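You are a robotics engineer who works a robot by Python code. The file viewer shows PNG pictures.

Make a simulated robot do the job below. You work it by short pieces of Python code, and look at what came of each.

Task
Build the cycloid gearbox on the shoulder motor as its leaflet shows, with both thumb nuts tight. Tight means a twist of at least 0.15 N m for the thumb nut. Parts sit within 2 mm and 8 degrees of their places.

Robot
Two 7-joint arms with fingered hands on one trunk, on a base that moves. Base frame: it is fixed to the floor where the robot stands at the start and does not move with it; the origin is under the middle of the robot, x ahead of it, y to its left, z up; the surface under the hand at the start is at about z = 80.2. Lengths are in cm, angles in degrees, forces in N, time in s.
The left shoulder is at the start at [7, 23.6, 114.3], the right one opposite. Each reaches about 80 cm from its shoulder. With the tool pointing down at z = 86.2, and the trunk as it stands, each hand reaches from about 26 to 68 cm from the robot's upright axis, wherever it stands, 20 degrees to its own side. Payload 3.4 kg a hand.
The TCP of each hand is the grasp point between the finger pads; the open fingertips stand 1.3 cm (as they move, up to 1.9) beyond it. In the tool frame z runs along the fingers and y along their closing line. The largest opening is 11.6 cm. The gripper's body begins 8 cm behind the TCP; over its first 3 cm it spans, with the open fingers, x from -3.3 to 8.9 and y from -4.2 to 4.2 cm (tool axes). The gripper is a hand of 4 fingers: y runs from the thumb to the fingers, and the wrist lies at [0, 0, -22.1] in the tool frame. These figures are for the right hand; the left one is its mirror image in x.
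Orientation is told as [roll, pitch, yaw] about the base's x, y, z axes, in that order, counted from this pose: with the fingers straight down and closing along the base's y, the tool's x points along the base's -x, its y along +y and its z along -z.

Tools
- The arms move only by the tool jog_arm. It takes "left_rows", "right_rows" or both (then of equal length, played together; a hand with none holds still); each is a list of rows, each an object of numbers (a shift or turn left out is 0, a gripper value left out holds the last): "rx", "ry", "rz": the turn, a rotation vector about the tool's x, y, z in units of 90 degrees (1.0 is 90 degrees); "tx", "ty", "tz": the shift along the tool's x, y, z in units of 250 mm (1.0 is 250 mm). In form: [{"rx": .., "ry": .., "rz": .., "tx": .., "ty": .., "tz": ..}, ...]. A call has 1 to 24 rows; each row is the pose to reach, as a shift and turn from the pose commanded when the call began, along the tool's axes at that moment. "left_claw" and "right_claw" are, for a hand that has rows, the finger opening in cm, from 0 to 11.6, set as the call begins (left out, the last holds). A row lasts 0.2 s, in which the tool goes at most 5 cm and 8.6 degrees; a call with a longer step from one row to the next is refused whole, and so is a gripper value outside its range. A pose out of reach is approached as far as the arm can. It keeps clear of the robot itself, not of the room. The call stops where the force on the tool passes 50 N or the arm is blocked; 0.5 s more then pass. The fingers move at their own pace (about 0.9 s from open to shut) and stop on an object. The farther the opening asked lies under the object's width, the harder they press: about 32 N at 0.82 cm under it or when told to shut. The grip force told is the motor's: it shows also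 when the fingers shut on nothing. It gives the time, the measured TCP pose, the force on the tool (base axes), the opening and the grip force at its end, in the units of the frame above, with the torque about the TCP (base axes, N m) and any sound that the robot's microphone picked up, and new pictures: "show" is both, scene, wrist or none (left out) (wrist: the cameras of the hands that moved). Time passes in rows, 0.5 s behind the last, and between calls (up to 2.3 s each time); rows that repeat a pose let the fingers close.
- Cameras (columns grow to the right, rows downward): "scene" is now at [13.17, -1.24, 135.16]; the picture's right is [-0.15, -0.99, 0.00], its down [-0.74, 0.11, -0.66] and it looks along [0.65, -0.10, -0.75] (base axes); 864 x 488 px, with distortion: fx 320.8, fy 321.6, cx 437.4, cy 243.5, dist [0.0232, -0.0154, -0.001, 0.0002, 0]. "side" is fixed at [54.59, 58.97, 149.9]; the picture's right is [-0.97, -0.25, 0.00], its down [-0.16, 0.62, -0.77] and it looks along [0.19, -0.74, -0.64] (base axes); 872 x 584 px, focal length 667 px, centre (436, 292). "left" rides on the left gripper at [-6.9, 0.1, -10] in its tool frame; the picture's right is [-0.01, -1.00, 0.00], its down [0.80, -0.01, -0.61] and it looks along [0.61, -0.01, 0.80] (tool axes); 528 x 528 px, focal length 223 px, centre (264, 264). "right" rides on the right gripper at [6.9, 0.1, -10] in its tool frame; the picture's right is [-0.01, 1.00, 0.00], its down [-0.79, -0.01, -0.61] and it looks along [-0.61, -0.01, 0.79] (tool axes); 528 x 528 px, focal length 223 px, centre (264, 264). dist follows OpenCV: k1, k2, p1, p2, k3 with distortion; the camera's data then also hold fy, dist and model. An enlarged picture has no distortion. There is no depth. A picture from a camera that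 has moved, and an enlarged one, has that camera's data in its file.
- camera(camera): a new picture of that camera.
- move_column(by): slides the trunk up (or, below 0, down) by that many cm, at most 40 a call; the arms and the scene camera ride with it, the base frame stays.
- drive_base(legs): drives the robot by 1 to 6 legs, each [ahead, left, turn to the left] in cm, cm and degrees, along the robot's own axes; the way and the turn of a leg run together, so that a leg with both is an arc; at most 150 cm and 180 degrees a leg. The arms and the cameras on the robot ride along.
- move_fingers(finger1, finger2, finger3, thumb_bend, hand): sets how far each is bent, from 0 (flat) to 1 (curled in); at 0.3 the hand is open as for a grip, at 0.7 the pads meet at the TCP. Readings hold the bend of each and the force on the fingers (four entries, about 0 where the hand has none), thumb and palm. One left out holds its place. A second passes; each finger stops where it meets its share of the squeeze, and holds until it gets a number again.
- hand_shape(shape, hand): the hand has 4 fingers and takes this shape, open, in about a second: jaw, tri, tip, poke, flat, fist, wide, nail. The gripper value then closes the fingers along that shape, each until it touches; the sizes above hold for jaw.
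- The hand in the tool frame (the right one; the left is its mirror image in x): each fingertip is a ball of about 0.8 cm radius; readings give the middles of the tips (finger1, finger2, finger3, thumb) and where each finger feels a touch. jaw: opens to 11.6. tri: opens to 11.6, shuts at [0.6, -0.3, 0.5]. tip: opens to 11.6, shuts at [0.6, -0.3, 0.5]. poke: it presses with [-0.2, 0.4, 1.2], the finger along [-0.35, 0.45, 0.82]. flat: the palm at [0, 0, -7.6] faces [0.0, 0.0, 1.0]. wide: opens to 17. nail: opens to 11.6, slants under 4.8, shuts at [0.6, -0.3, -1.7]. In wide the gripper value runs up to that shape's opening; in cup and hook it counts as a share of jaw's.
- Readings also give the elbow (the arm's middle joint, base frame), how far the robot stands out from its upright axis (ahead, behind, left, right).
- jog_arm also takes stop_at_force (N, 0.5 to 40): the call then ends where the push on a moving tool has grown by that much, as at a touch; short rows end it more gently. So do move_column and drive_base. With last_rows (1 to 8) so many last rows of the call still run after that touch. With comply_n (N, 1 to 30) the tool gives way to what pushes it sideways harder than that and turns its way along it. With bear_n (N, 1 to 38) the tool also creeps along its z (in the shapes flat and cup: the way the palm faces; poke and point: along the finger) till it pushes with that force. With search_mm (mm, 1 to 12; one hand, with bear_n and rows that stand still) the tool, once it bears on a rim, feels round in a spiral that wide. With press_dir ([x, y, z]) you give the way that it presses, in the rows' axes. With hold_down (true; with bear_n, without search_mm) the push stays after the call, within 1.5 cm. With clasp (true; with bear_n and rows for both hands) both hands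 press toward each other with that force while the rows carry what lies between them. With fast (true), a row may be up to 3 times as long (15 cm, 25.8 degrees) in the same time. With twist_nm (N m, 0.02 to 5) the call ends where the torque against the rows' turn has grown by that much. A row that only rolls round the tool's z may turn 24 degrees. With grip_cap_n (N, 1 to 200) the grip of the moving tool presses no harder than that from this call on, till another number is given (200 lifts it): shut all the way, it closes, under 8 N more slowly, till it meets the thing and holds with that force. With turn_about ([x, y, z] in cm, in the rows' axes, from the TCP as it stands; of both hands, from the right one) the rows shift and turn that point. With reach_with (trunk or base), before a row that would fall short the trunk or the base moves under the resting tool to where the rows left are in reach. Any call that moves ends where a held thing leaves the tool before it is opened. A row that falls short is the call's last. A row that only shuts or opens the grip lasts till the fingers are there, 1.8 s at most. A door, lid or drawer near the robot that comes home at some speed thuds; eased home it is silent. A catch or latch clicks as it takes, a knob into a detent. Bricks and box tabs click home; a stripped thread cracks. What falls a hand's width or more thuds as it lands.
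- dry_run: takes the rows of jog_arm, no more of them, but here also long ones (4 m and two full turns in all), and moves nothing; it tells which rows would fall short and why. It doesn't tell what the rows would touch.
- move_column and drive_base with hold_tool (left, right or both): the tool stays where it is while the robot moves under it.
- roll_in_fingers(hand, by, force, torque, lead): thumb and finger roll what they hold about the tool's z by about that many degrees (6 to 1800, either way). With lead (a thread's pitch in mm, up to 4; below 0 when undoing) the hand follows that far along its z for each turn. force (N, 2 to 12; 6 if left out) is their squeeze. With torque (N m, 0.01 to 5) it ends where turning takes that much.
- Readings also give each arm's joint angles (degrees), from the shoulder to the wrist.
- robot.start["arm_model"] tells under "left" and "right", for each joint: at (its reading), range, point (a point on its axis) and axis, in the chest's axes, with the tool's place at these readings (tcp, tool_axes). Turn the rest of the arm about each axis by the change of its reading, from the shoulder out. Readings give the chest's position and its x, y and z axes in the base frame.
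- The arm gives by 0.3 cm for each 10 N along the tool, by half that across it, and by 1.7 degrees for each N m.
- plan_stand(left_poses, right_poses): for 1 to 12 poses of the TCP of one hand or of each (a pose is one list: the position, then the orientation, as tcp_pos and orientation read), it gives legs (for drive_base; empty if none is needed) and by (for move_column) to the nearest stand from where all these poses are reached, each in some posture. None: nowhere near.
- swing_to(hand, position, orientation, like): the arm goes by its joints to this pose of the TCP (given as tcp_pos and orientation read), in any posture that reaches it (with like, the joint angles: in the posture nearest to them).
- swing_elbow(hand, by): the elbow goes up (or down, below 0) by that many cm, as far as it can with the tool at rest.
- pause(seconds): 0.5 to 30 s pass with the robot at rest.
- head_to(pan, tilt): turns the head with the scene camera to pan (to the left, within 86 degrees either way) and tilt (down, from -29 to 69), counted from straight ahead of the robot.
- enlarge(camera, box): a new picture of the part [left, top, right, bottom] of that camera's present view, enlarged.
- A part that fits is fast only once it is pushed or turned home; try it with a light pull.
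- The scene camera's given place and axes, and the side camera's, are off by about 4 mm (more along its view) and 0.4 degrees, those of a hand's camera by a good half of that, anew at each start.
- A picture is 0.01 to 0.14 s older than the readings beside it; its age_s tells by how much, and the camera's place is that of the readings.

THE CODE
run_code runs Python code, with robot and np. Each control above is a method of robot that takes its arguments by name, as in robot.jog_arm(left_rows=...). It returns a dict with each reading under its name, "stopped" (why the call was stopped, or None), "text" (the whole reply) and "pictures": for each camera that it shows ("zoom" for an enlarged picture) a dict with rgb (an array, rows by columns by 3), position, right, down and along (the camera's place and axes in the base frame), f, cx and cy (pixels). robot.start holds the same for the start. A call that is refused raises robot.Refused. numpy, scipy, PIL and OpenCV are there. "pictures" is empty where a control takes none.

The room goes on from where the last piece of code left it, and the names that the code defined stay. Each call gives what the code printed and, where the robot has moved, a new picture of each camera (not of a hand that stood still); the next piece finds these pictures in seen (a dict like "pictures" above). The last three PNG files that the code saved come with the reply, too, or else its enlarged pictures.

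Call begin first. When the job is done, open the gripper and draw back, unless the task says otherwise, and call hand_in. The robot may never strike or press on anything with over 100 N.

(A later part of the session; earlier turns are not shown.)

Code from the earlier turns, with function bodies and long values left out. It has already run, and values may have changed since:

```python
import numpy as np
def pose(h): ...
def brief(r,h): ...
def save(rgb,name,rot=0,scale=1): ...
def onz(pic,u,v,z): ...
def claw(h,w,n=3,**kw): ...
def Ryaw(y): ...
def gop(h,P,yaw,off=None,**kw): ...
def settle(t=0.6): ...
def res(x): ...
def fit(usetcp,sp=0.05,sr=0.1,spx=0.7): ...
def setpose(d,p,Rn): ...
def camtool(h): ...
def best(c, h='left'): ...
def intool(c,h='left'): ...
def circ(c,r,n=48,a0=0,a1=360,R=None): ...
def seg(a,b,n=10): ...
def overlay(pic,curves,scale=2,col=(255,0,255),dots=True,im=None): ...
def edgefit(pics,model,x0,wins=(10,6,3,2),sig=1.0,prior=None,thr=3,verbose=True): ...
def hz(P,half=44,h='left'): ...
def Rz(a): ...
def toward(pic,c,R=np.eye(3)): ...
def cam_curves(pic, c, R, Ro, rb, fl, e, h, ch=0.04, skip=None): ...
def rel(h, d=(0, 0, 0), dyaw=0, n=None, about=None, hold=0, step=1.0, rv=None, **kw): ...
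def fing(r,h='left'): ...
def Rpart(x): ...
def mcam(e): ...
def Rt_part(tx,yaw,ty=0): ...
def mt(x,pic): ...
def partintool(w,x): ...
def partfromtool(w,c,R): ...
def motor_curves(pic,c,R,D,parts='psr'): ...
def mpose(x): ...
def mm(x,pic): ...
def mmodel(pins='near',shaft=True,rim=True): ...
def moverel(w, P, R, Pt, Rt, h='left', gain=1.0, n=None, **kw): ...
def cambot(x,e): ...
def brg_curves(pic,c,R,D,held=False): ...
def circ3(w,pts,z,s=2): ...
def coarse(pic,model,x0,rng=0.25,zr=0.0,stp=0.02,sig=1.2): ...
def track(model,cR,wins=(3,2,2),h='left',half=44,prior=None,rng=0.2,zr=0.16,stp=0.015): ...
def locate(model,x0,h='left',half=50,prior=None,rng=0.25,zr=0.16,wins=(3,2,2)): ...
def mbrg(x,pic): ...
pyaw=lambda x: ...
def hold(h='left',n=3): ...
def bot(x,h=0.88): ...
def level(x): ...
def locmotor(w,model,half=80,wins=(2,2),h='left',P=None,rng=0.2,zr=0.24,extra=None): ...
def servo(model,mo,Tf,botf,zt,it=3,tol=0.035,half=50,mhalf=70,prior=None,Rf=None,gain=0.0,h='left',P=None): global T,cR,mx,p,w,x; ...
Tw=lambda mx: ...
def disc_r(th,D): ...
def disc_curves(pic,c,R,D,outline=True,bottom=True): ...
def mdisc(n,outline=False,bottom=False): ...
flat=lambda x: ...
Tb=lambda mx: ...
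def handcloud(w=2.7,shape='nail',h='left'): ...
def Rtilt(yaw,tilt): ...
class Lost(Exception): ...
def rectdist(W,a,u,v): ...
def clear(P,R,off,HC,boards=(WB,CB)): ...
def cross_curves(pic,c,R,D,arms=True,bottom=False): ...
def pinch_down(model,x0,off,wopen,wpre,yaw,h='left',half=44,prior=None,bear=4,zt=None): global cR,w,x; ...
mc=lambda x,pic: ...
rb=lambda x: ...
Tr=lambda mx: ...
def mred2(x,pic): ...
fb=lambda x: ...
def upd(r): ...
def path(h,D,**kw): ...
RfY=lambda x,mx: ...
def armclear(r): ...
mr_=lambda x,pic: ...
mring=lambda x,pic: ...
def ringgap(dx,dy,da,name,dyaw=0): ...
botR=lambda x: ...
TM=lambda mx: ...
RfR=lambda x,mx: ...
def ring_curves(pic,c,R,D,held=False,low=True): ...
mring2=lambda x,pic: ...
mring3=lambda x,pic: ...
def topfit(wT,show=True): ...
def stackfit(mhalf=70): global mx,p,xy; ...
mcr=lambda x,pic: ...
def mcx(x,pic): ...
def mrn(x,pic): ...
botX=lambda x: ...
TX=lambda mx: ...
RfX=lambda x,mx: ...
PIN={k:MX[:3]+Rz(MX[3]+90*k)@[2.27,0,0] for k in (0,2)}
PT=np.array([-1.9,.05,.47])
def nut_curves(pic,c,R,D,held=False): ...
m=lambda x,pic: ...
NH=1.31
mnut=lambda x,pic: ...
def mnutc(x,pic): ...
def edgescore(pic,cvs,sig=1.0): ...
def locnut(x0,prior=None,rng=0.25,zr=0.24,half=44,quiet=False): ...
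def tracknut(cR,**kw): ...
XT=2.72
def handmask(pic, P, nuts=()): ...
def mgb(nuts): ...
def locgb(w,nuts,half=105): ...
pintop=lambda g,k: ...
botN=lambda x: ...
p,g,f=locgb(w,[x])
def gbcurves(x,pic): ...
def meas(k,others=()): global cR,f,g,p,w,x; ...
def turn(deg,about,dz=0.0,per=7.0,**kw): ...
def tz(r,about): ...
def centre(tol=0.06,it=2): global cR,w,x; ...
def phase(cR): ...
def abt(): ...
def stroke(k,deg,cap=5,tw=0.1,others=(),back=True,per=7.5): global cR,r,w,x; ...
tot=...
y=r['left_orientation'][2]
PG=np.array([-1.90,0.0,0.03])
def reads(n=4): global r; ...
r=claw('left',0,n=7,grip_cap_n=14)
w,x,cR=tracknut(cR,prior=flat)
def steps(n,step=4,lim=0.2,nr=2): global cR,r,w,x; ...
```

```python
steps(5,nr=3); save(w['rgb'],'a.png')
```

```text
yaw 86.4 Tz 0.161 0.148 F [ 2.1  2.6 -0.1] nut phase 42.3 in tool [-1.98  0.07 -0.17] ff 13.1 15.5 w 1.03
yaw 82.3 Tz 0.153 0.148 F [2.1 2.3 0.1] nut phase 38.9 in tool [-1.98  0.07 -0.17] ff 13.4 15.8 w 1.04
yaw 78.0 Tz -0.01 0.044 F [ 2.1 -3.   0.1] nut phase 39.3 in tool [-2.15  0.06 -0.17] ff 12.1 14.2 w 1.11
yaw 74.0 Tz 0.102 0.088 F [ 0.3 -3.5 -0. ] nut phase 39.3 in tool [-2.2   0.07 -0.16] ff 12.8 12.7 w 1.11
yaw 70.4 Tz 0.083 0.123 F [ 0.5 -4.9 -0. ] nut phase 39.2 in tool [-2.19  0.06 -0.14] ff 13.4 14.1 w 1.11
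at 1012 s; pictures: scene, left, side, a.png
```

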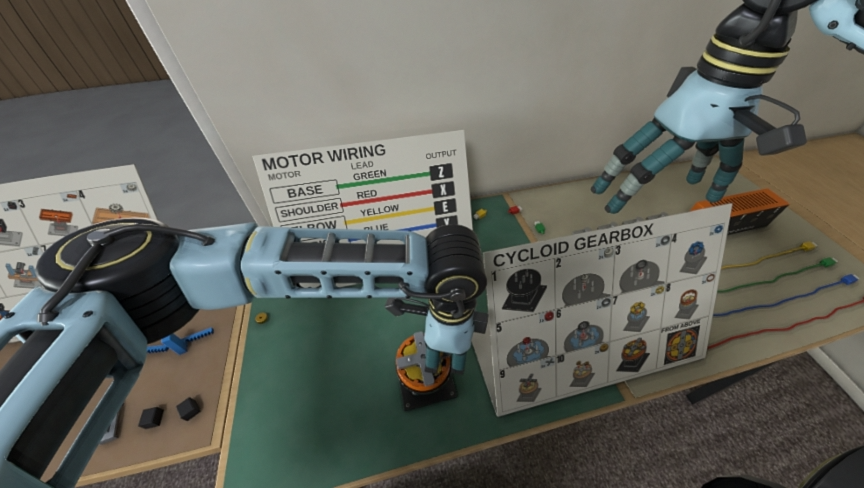

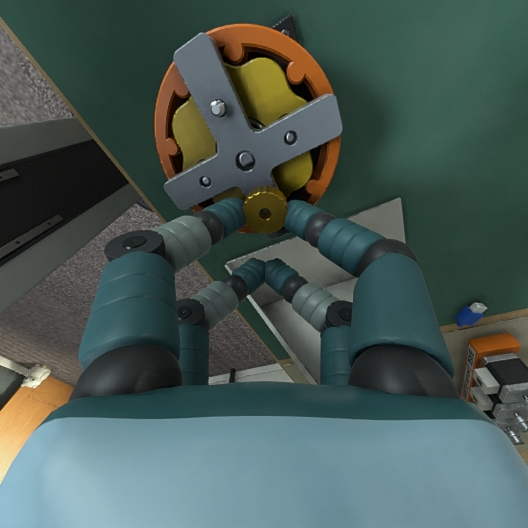

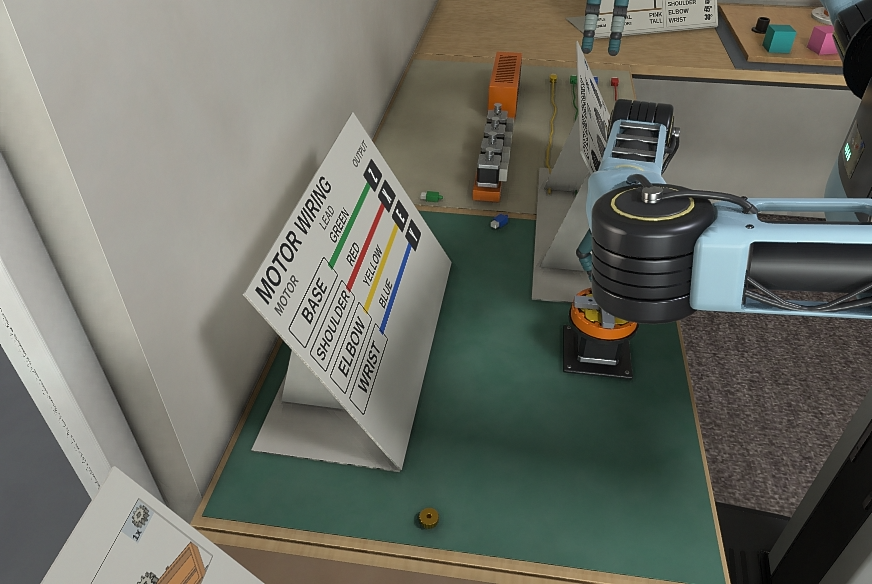

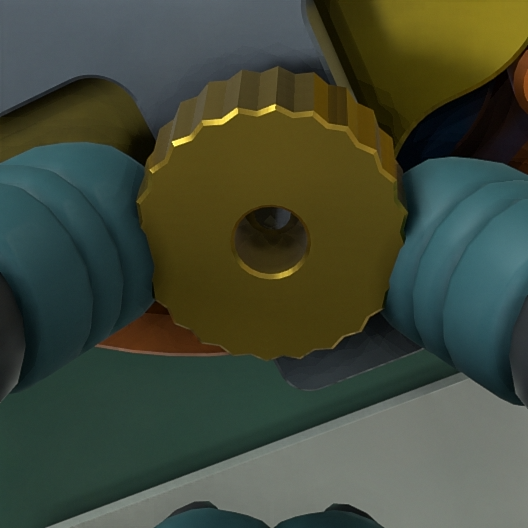

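```python
def regrip(k,yaw,cap,z=0.0,others=()):
    global r,w,x,cR
    r=claw('left',2.9,n=3); r=rel('left',[0,0,0.45],n=2); r=settle(0.5); w,x,cR=tracknut(cR,prior=flat,quiet=True)
    y=r['left_orientation'][2]; r=turn(yaw-y,abt(),per=7.5,stop_at_force=4); r=settle(0.5); w,x,cR=tracknut(cR,prior=flat,quiet=True)
    r=moverel(w,x[:3],w['tR'],x[:3],Ryaw(yaw)); r=settle(0.5); meas(k,others)
    r=claw('left',2.6,n=2); PG[:]=[-1.92,0.03,z]; centre(tol=0.04,it=3)
    print(' free',reads(2),r['left_orientation'])
    r=claw('left',0,n=7,grip_cap_n=cap); fing(r)
    w,x,cR=tracknut(cR,prior=flat); print(' gripped',reads(2))
regrip(0,112,26); save(w['rgb'],'a.png')
```

```text
nut [ 49.79 -15.82  91.28  84.67  -0.02  -0.24] | in tool [-1.995  0.013  0.335] tilt [-0.1  0.3]
  gearbox [ 49.559 -13.587  87.165 -83.853]
  nut bottom - pin top [-0.011  0.028 -0.698]
  nut [ 49.83 -15.82  91.25  84.49   0.04  -0.02] in tool [-1.907 -0.019 -0.047]
 free (np.float64(-0.01790241819113719), array([-0.165, -0.01 ,  0.035]), array([-0.005,  0.015, -0.015])) [0.2, -0.1, 112.2]
 w 1.31 gf 26.1 ff [24.0, 0.0, 0.0, 0.0, 23.6, 0.0] tips [[-1.93, 1.49, 0.41], [1.89, 0.51, 0.31], [1.81, -0.5, 0.42], [-1.88, -1.59, 0.24]] touch [[-1.93, 1.01, 0.43], None, None, [-1.83, -1.08, 0.34]]
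  nut [ 49.83 -15.86  91.26  84.18  -0.02  -0.02] | in tool [-1.925 -0.015 -0.134] tilt [0.  0.2]
 gripped (np.float64(0.06376170438149899), array([-0.565, -0.22 ,  0.22 ]), array([-0.105,  0.055,  0.075]))
at 1028 s; pictures: scene, left, side, a.png
```

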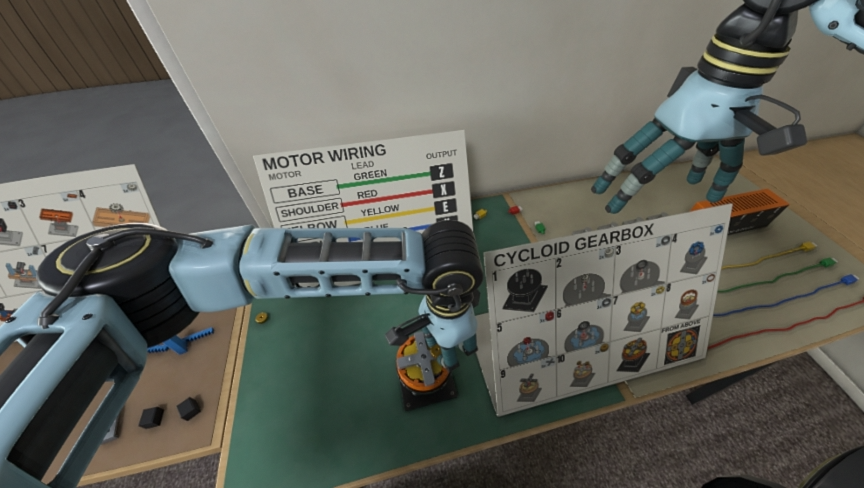

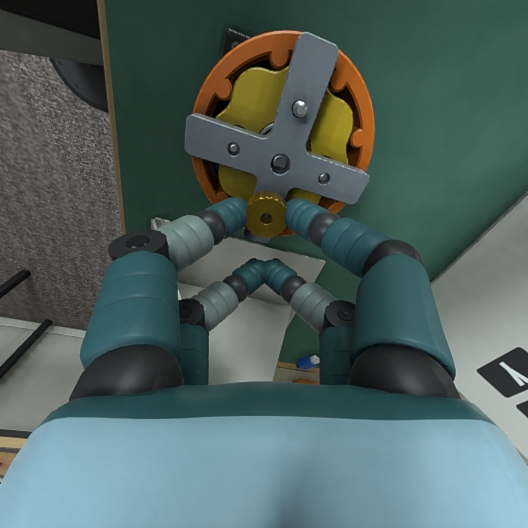

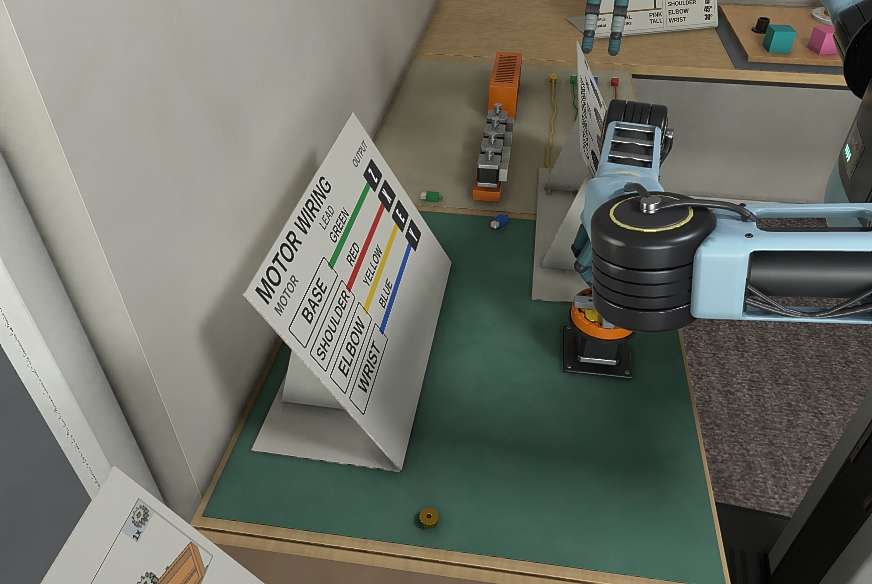

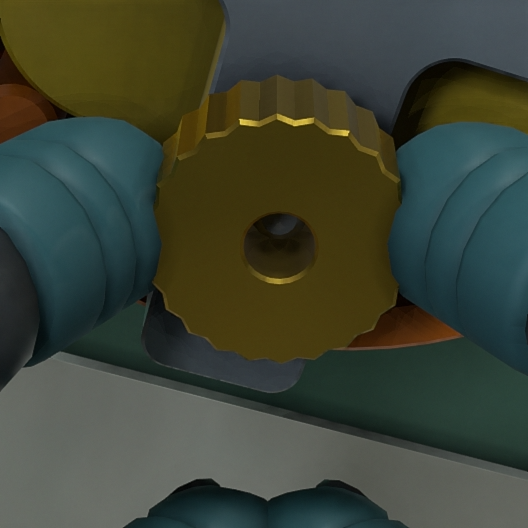

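```python
steps(10,nr=3,lim=0.225); save(w['rgb'],'a.png')
```

```text
yaw 108.5 Tz 0.069 0.103 F [-1.   2.5 -0.2] nut phase 83.9 in tool [-1.87 -0.02 -0.11] ff 24.2 25.1 w 1.33
yaw 104.3 Tz 0.124 0.06 F [-1.2  3.8 -0.2] nut phase 83.8 in tool [-1.77 -0.05 -0.1 ] ff 23.2 23.7 w 1.26
yaw 100.6 Tz 0.102 0.116 F [-2.5  3.3  0.1] nut phase 83.7 in tool [-1.75 -0.04 -0.08] ff 24.1 23.8 w 1.24
yaw 96.5 Tz 0.063 0.093 F [0.3 2.9 0.1] nut phase 83.6 in tool [-1.86 -0.05 -0.08] ff 24.6 24.9 w 1.26
yaw 92.7 Tz 0.038 0.075 F [-2.3 -1.3 -0.1] nut phase 83.5 in tool [-1.93 -0.04 -0.08] ff 26.1 23.6 w 1.26
yaw 88.6 Tz 0.122 0.171 F [-1.9 -0.4 -2.1] nut phase 83.3 in tool [-1.96 -0.04 -0.05] ff 25.8 23.8 w 1.25
yaw 84.7 Tz 0.153 0.126 F [-3.6 -0.2 -2.6] nut phase 79.3 in tool [-1.95 -0.03 -0.05] ff 26.5 22.9 w 1.25
yaw 80.8 Tz 0.112 0.177 F [-1.2 -0.5 -0.1] nut phase 75.1 in tool [-1.94 -0.05 -0.07] ff 25.2 24.3 w 1.2
yaw 76.6 Tz 0.174 0.178 F [-0.1 -0.5 -0.1] nut phase 70.9 in tool [-1.9  -0.07 -0.06] ff 24.8 24.7 w 1.21
yaw 72.4 Tz 0.201 0.171 F [-0.2 -0.1 -0.1] nut phase 67.1 in tool [-1.9  -0.07 -0.06] ff 25.0 24.7 w 1.21
at 1053 s; pictures: scene, left, side, a.png
```

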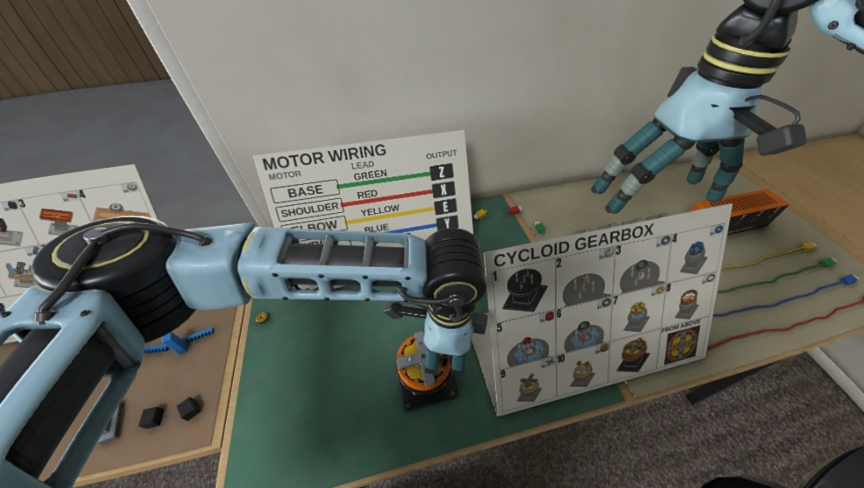

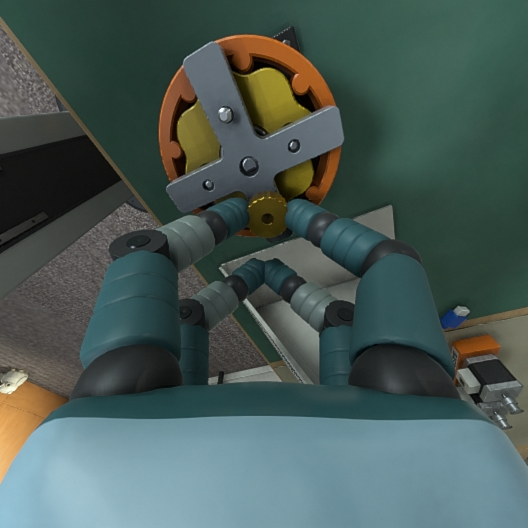

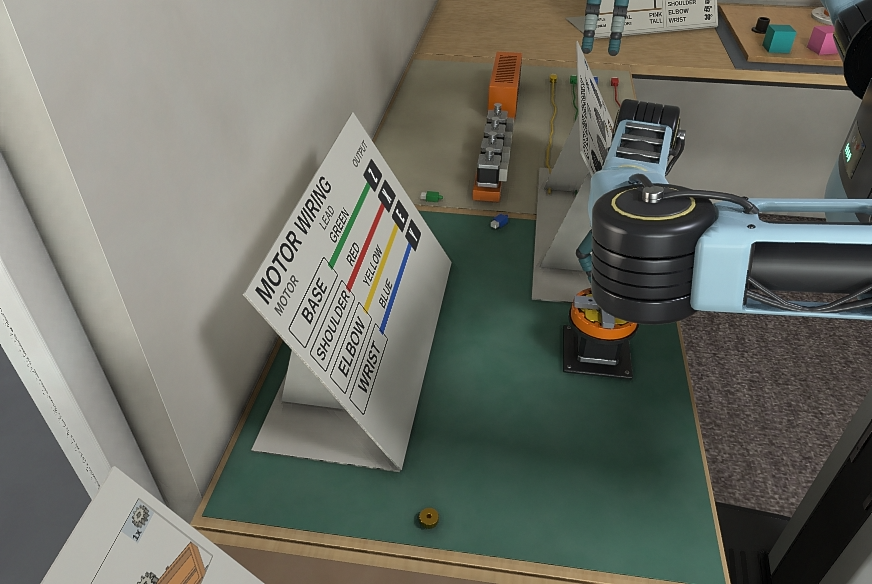

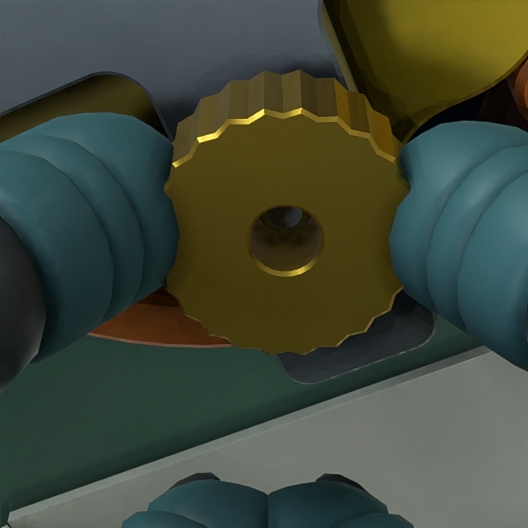

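```python
steps(7,nr=4,lim=0.23); save(w['rgb'],'a.png')
```

```text
yaw 68.7 Tz 0.157 0.175 F [ 0.1 -0.1  0.2] nut phase 63.4 in tool [-1.9  -0.07 -0.06] ff 24.6 25.0 w 1.21
yaw 64.7 Tz 0.214 0.201 F [ 0.6  0.1 -0.3] nut phase 59.7 in tool [-1.9  -0.07 -0.06] ff 24.6 25.0 w 1.21
yaw 60.6 Tz 0.152 0.172 F [-0.4  0.4  0.1] nut phase 56.3 in tool [-1.92 -0.06 -0.05] ff 25.1 24.5 w 1.21
yaw 56.5 Tz 0.221 0.194 F [-1.1 -0.2 -0.1] nut phase 53.8 in tool [-1.94 -0.06 -0.05] ff 26.4 24.8 w 1.21
yaw 52.6 Tz 0.265 0.235 F [-0.7 -0.3  0. ] nut phase 49.6 in tool [-1.97 -0.06 -0.02] ff 30.3 24.8 w 1.22
at 1068 s; pictures: scene, left, side, a.png
```

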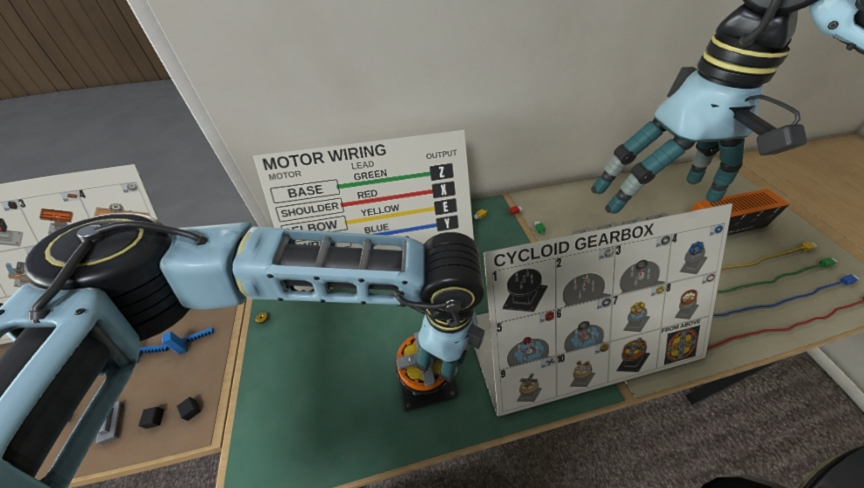

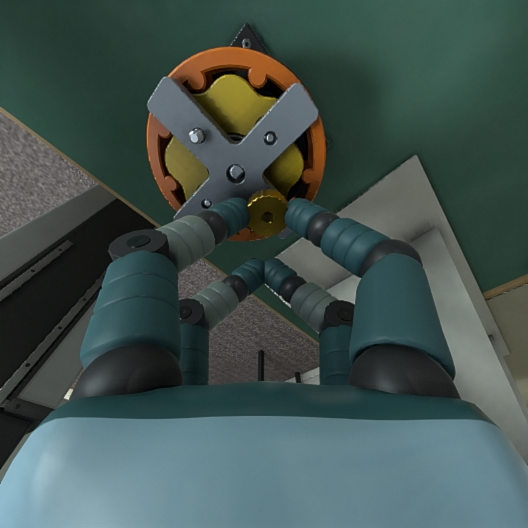

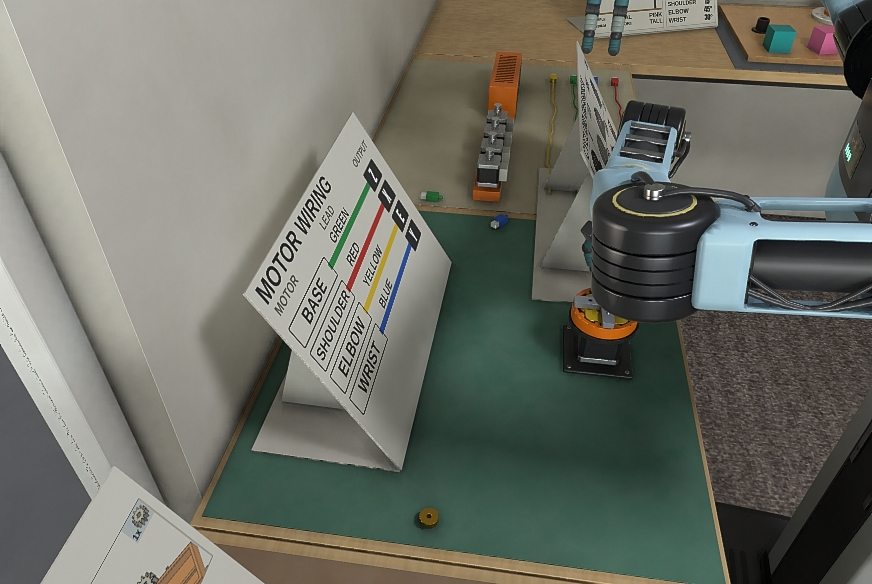

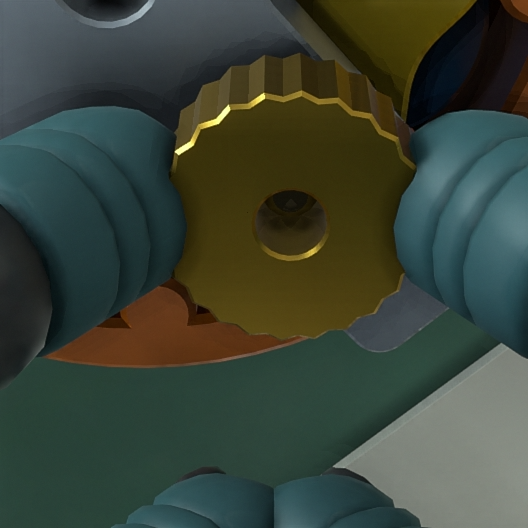

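```python
r=claw('left',2.9,n=3,grip_cap_n=4); r=rel('left',[0,0,1.5],n=3); r=settle(0.5); meas(0); N0=x.copy()
r=rel('left',[0,3,2],n=3)
HC=handcloud(3.4,'tip')
for yw in range(-90,91,30): print(yw,clear([66.1,18.8,81.2],Ryaw(yw),PT,HC)[0])
r=gop('left',[56,2,95],30,off=PT,step=2.5)
r=gop('left',[65,17.5,92],0,off=PT,step=2.5); r=settle(0.5); print(r['left_joint angles'],r['left_elbow'])
w=hz([66.1,18.8,81.5],60); save(w['rgb'],'a.png')
```

```text
nut [ 49.98 -15.74  92.54  43.97   1.31   1.45] | in tool [-2.003 -0.08   0.239] tilt [ 0.1 -2. ]
  gearbox [ 49.614 -13.596  87.107 -83.938]
  nut bottom - pin top [0.089 0.144 0.62 ]
-90 (np.float64(4.84), [-1.9, 5.3, -4.0, 1.2])
-60 (np.float64(5.75), [-7.7, 0.0, -10.8, 2.2])
-30 (np.float64(4.33), [-7.7, 0.0, -10.8, 2.2])
0 (np.float64(5.08), [-1.9, -3.1, -0.4, 0.9])
30 (np.float64(3.55), [-1.9, -5.3, -4.0, 1.2])
60 (np.float64(2.91), [-1.9, -5.3, -4.0, 1.2])
90 (np.float64(1.7), [1.9, -5.3, -4.0, 1.2])
t 1074.8 left pos [54.21, 0.94, 95.34] ori [0.0, 0.2, 29.8] F [0.8, -0.4, -0.8] T [0.01, 0.01, -0.02] w 2.82 gf 0.1 stopped None
t 1077.6 left pos [63.25, 17.28, 92.83] ori [0.1, -0.2, 0.1] F [0.3, 1.1, -0.2] T [-0.02, -0.02, -0.03] w 2.82 gf 0.1 stopped None
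[86.4, 58.9, -96.5, 98.0, -93.5, 80.5, -50.9] [37.94, 33.58, 120.04]
at 1078 s; pictures: scene, left, side, a.png
```

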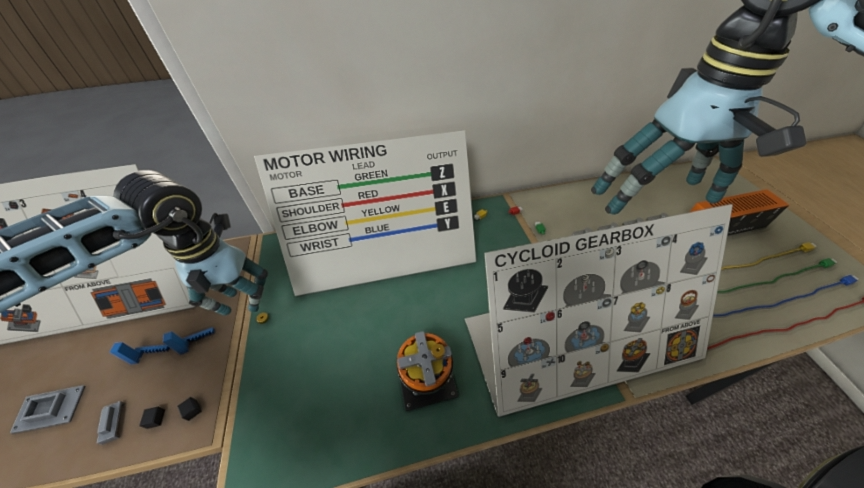

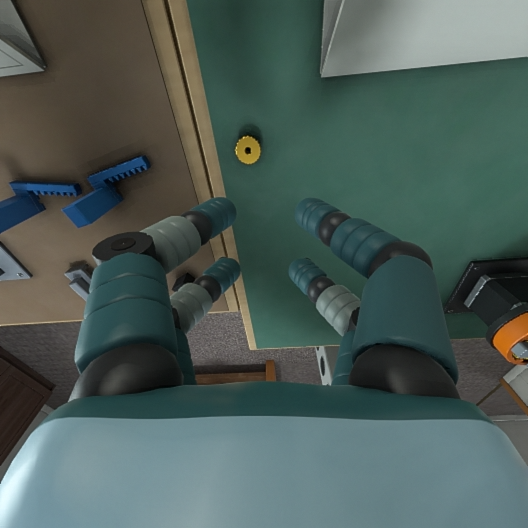

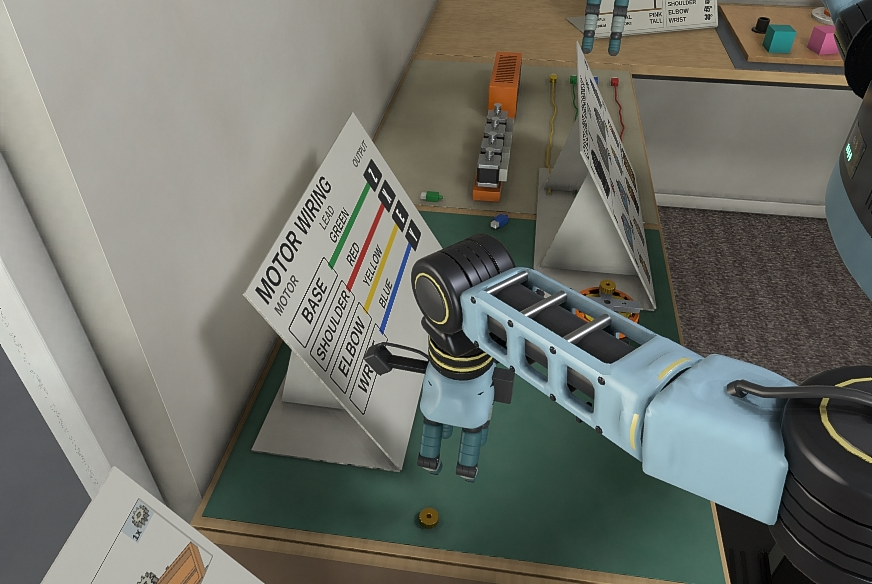

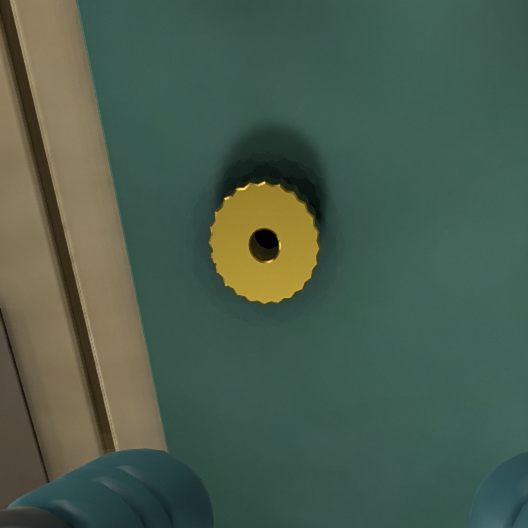

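```python
c0=onz(w,264,244,81.51); print(c0)
r=claw('left',3.4,n=2)
r=gop('left',c0+[0,0,5],0,off=PT,step=2); r=gop('left',c0+[0,0,1.5],0,off=PT,step=1.5,stop_at_force=3); r=settle(0.5)
w,x,cR=locnut(np.r_[c0,0,0,0],prior=flat,rng=0.35)
PG[:]=[-1.90,0.0,0.13]
d=w['tR']@(cR[0]-PG); r=rel('left',[d[0],d[1],d[2]+0.3],n=4,stop_at_force=2); r=claw('left',2.8,n=2); r=settle(0.5)
w,x,cR=locnut(x,prior=flat)
d=w['tR']@(cR[0]-PG); r=rel('left',d,n=3,stop_at_force=1.5); r=settle(0.5); brief(r,'left'); fing(r)
w,x,cR=locnut(x,prior=flat); centre(tol=0.05)
overlay(w,mnut(x,w),scale=1).save('o.png')
```

```text
[66.07596769 18.85451376 81.51      ]
t 1080.2 left pos [64.16, 18.81, 86.8] ori [0.0, 0.0, -0.3] F [-0.5, -0.4, -0.4] T [0.0, -0.01, 0.0] w 3.32 gf 0.0 stopped None
t 1082.0 left pos [64.17, 18.86, 83.47] ori [0.0, 0.1, 0.2] F [0.3, 0.0, 0.2] T [0.01, 0.01, -0.01] w 3.32 gf 0.1 stopped None
  nut [66.06 18.91 81.43 -2.16 -0.03  0.08] | in tool [-1.89   0.032  2.045] tilt [0.  0.1]
  nut [66.12 18.83 81.53 -2.23  0.01  0.08] | in tool [-1.885 -0.047  0.411] tilt [-0.  0.]
t 1087.0 left pos [64.17, 18.88, 81.68] ori [0.0, 0.1, 0.2] F [0.1, 0.2, -0.5] T [-0.02, -0.02, 0.01] w 2.84 gf 0.1 stopped None
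 w 2.84 gf 0.1 ff [0.1, 0.1, 0.4, 0.0, 0.0, 0.1] tips [[-1.92, 2.23, 0.53], [1.93, 2.15, 0.55], [1.86, -2.29, 0.51], [-1.91, -2.23, 0.46]] touch [None, None, [1.77, -2.4, 1.4], None]
  nut [66.08 18.88 81.47 -2.11  0.01  0.05] | in tool [-1.896  0.054  0.127] tilt [-0.  0.]
  nut [66.19 18.86 81.52 -2.12 -0.01  0.07] in tool [-1.885 -0.013  0.136]
at 1088 s; pictures: scene, left, side, o.png
```

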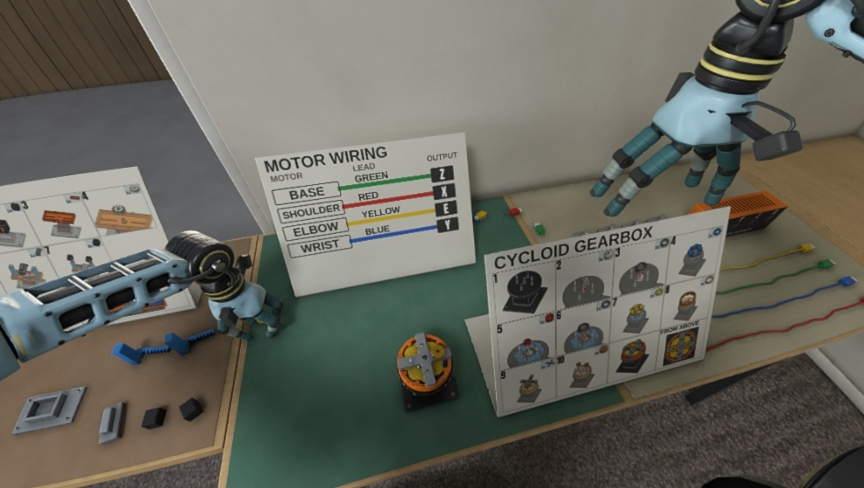

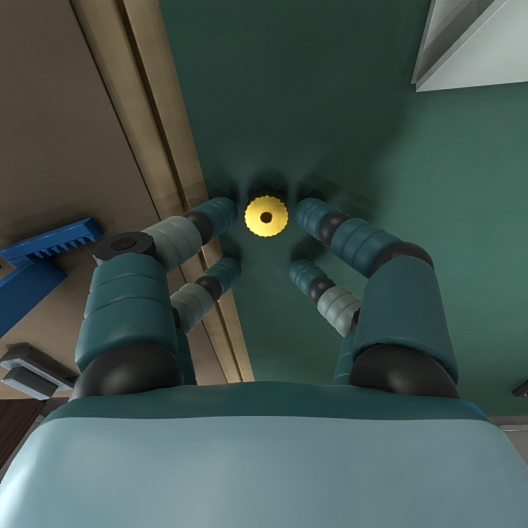

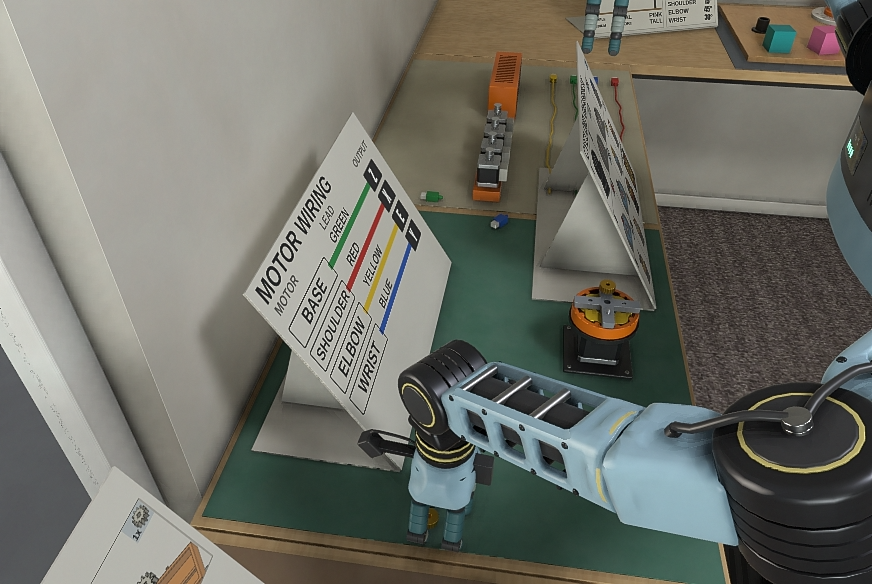

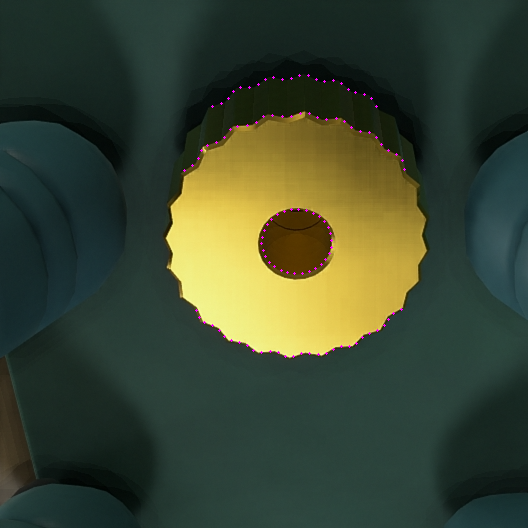

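```python
r=claw('left',0,n=7,grip_cap_n=4); brief(r,'left'); fing(r)
w,x,cR=tracknut(cR)
r=rel('left',[0,0,0.8],n=3); r=settle(1.5); fing(r)
w,x,cR=tracknut(cR)
ok=np.hypot(*np.degrees(cR[1][:2,2]))<5 and abs(cR[0][0]+1.88)<0.15 and cR[0][2]<0.3
print(ok)
if ok:
    offN=cR[0].copy()
    r=gop('left',[62,14,88],-10,off=offN,step=2.0,astep=5)
    r=gop('left',[54,-3,93.5],-45,off=offN,step=2.0,astep=5)
    r=gop('left',PIN[2]+[0,0,3.5+NH+0.9],-65,off=offN,step=1.5,astep=5); r=settle(0.5); fing(r)
    N0=np.r_[PIN[0]+[0,0,XT+NH],0,0,0]
    e=meas(2,[N0])
    overlay(p,f(g,p)+mnut(x,p),scale=2).save('o.png')
```

```text
t 1090.2 left pos [64.3, 18.91, 81.6] ori [0.0, 0.1, 0.2] F [-0.1, 0.1, -0.1] T [0.0, -0.02, 0.01] w 1.21 gf 4.0 stopped None
 w 1.21 gf 4.0 ff [3.6, 0.0, 0.0, 0.0, 4.0, 0.1] tips [[-1.89, 1.46, 0.36], [1.86, 0.56, 0.45], [1.94, -0.72, 0.48], [-1.9, -1.81, 0.51]] touch [[-1.9, 0.95, 0.41], None, None, [-1.77, -1.24, 0.43]]
  nut [66.19 18.74 81.53 -3.47  1.    0.31] | in tool [-1.882 -0.116  0.128] tilt [-0.2 -1. ]
 w 1.1 gf 4.2 ff [3.5, 0.0, 0.0, 0.0, 3.6, 0.1] tips [[-1.94, 1.69, 0.44], [1.86, 0.56, 0.45], [1.94, -0.72, 0.48], [-1.9, -1.81, 0.51]] touch [[-1.89, 0.93, 0.5], None, None, [-1.77, -1.3, 0.46]]
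  nut [66.04 18.77 82.31 -3.71  0.8  -0.65] | in tool [-1.883 -0.073  0.17 ] tilt [ 0.7 -0.8]
True
t 1094.2 left pos [60.26, 14.5, 88.18] ori [0.1, 0.0, -10.0] F [1.6, -1.2, 0.2] T [-0.03, 0.03, -0.01] w 1.1 gf 4.1 stopped None
t 1097.3 left pos [52.66, -1.51, 93.6] ori [0.1, -0.1, -44.8] F [-0.6, -0.5, 0.0] T [0.0, 0.0, -0.01] w 1.1 gf 4.2 stopped None
t 1099.4 left pos [48.69, -9.76, 92.82] ori [-0.4, -0.2, -65.2] F [-0.2, 0.5, -0.2] T [0.0, 0.01, 0.0] w 1.1 gf 4.2 stopped None
 w 1.1 gf 4.1 ff [3.5, 0.0, 0.0, 0.1, 3.6, 0.0] tips [[-1.94, 1.69, 0.44], [1.86, 0.56, 0.45], [1.94, -0.72, 0.48], [-1.9, -1.81, 0.51]] touch [[-1.9, 1.02, 0.45], None, None, [-1.89, -1.25, 0.5]]
  nut [ 49.39 -11.52  92.72 -69.58  -1.2   -0.45] | in tool [-1.89  -0.073  0.174] tilt [ 1.  -0.3]
  gearbox [ 49.628 -13.653  87.067 -84.053]
  nut bottom - pin top [ 0.008 -0.156  0.844]
at 1100 s; pictures: scene, left, side, o.png
```

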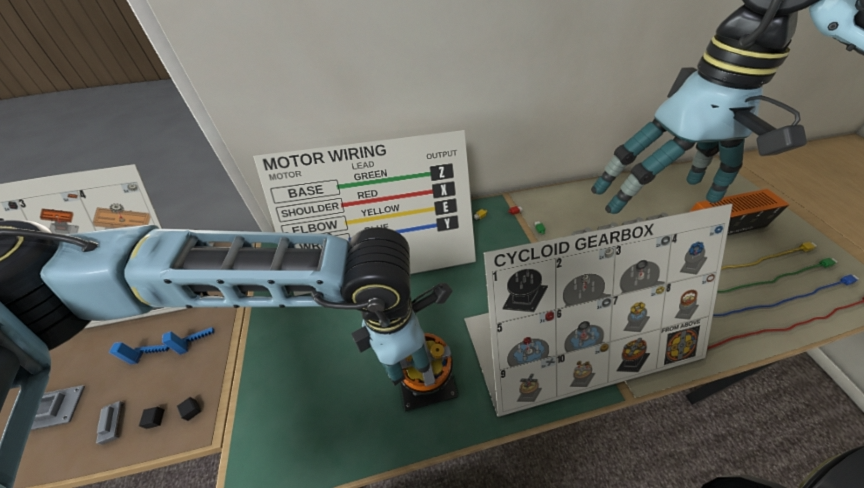

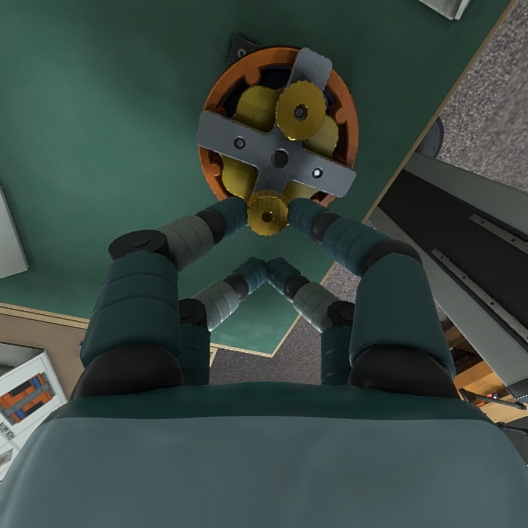

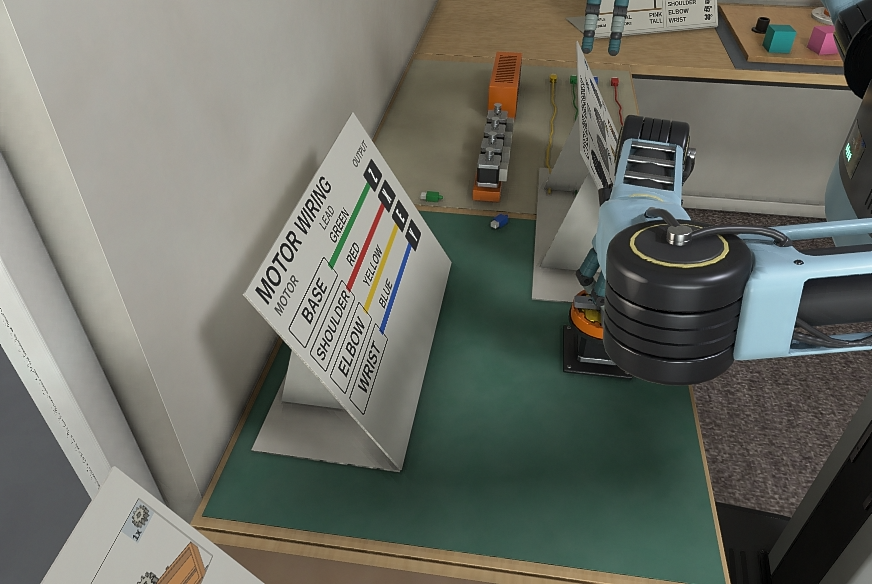

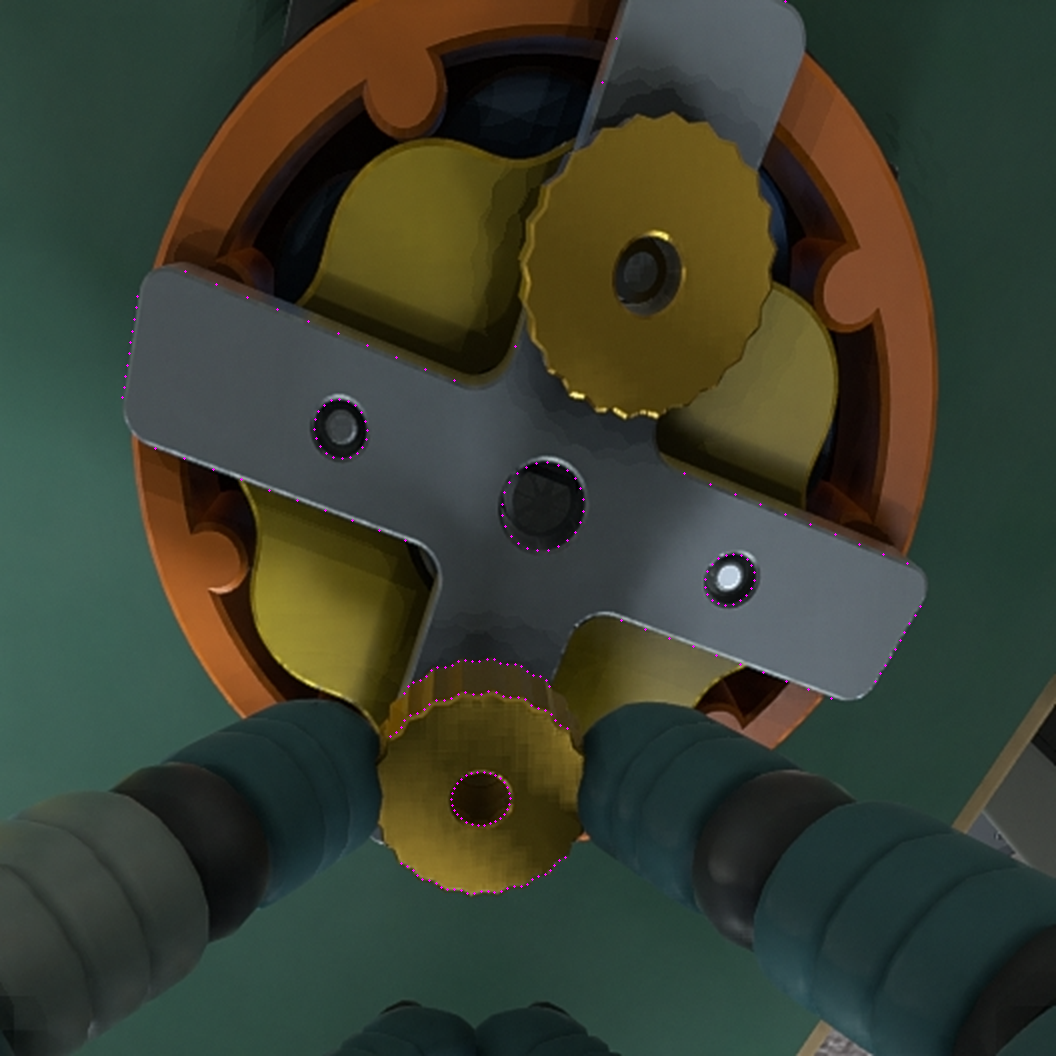

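```python
bias=0.04*np.array([np.cos(np.radians(-65)),np.sin(np.radians(-65)),0])
e=e-bias
r=moverel(w,botN(x),level(x),botN(x)-[e[0],e[1],e[2]-0.3],np.eye(3),gain=0.8,stop_at_force=2.5); r=settle(0.5); e=meas(2,[N0])-bias
for k in range(3):
    if np.hypot(*e[:2])<0.05: break
    r=rel('left',[-0.7*e[0],-0.7*e[1],0.6*(0.25-e[2])],n=1); r=settle(0.5); e=meas(2,[N0])-bias
r=rel('left',[-0.5*e[0],-0.5*e[1],-0.42-e[2]],n=10,stop_at_force=2); brief(r,'left'); r=settle(0.5); fing(r); print(r['left_mean force']); e=meas(2,[N0])-bias
overlay(p,f(g,p)+mnut(x,p),scale=1).save('o.png'); save(w['rgb'],'a.png')
```

```text
nut [ 49.4  -11.46  92.27 -69.43  -0.12  -0.28] | in tool [-1.889 -0.073  0.179] tilt [ 1.1 -0. ]
  gearbox [ 49.602 -13.681  87.103 -83.984]
  nut bottom - pin top [ 0.045 -0.041  0.36 ]
t 1103.9 left pos [48.69, -9.7, 91.82] ori [0.2, 0.8, -65.1] F [-1.1, -1.5, -1.5] T [0.02, 0.0, -0.02] w 1.17 gf 3.5 stopped stopped in row 10 (left hand): the force on the tool changed by as much as was asked; the commanded pose now lies on the row's line, as far along as the tool got
 w 1.17 gf 4.3 ff [3.2, 0.0, 0.1, 0.1, 4.6, 0.0] tips [[-1.94, 1.69, 0.44], [1.86, 0.56, 0.45], [1.94, -0.72, 0.48], [-1.88, -1.83, 0.43]] touch [[-1.91, 0.85, 0.47], None, None, [-1.97, -1.2, 0.37]]
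[-0.92, -1.42, -1.32]
  nut [ 49.42 -11.52  91.54 -70.22  -0.27   0.21] | in tool [-1.937 -0.089  0.2  ] tilt [1.  0.5]
  gearbox [ 49.641 -13.749  87.116 -83.988]
  nut bottom - pin top [ 0.008 -0.039 -0.382]
at 1104 s; pictures: scene, left, side, o.png, a.png
```

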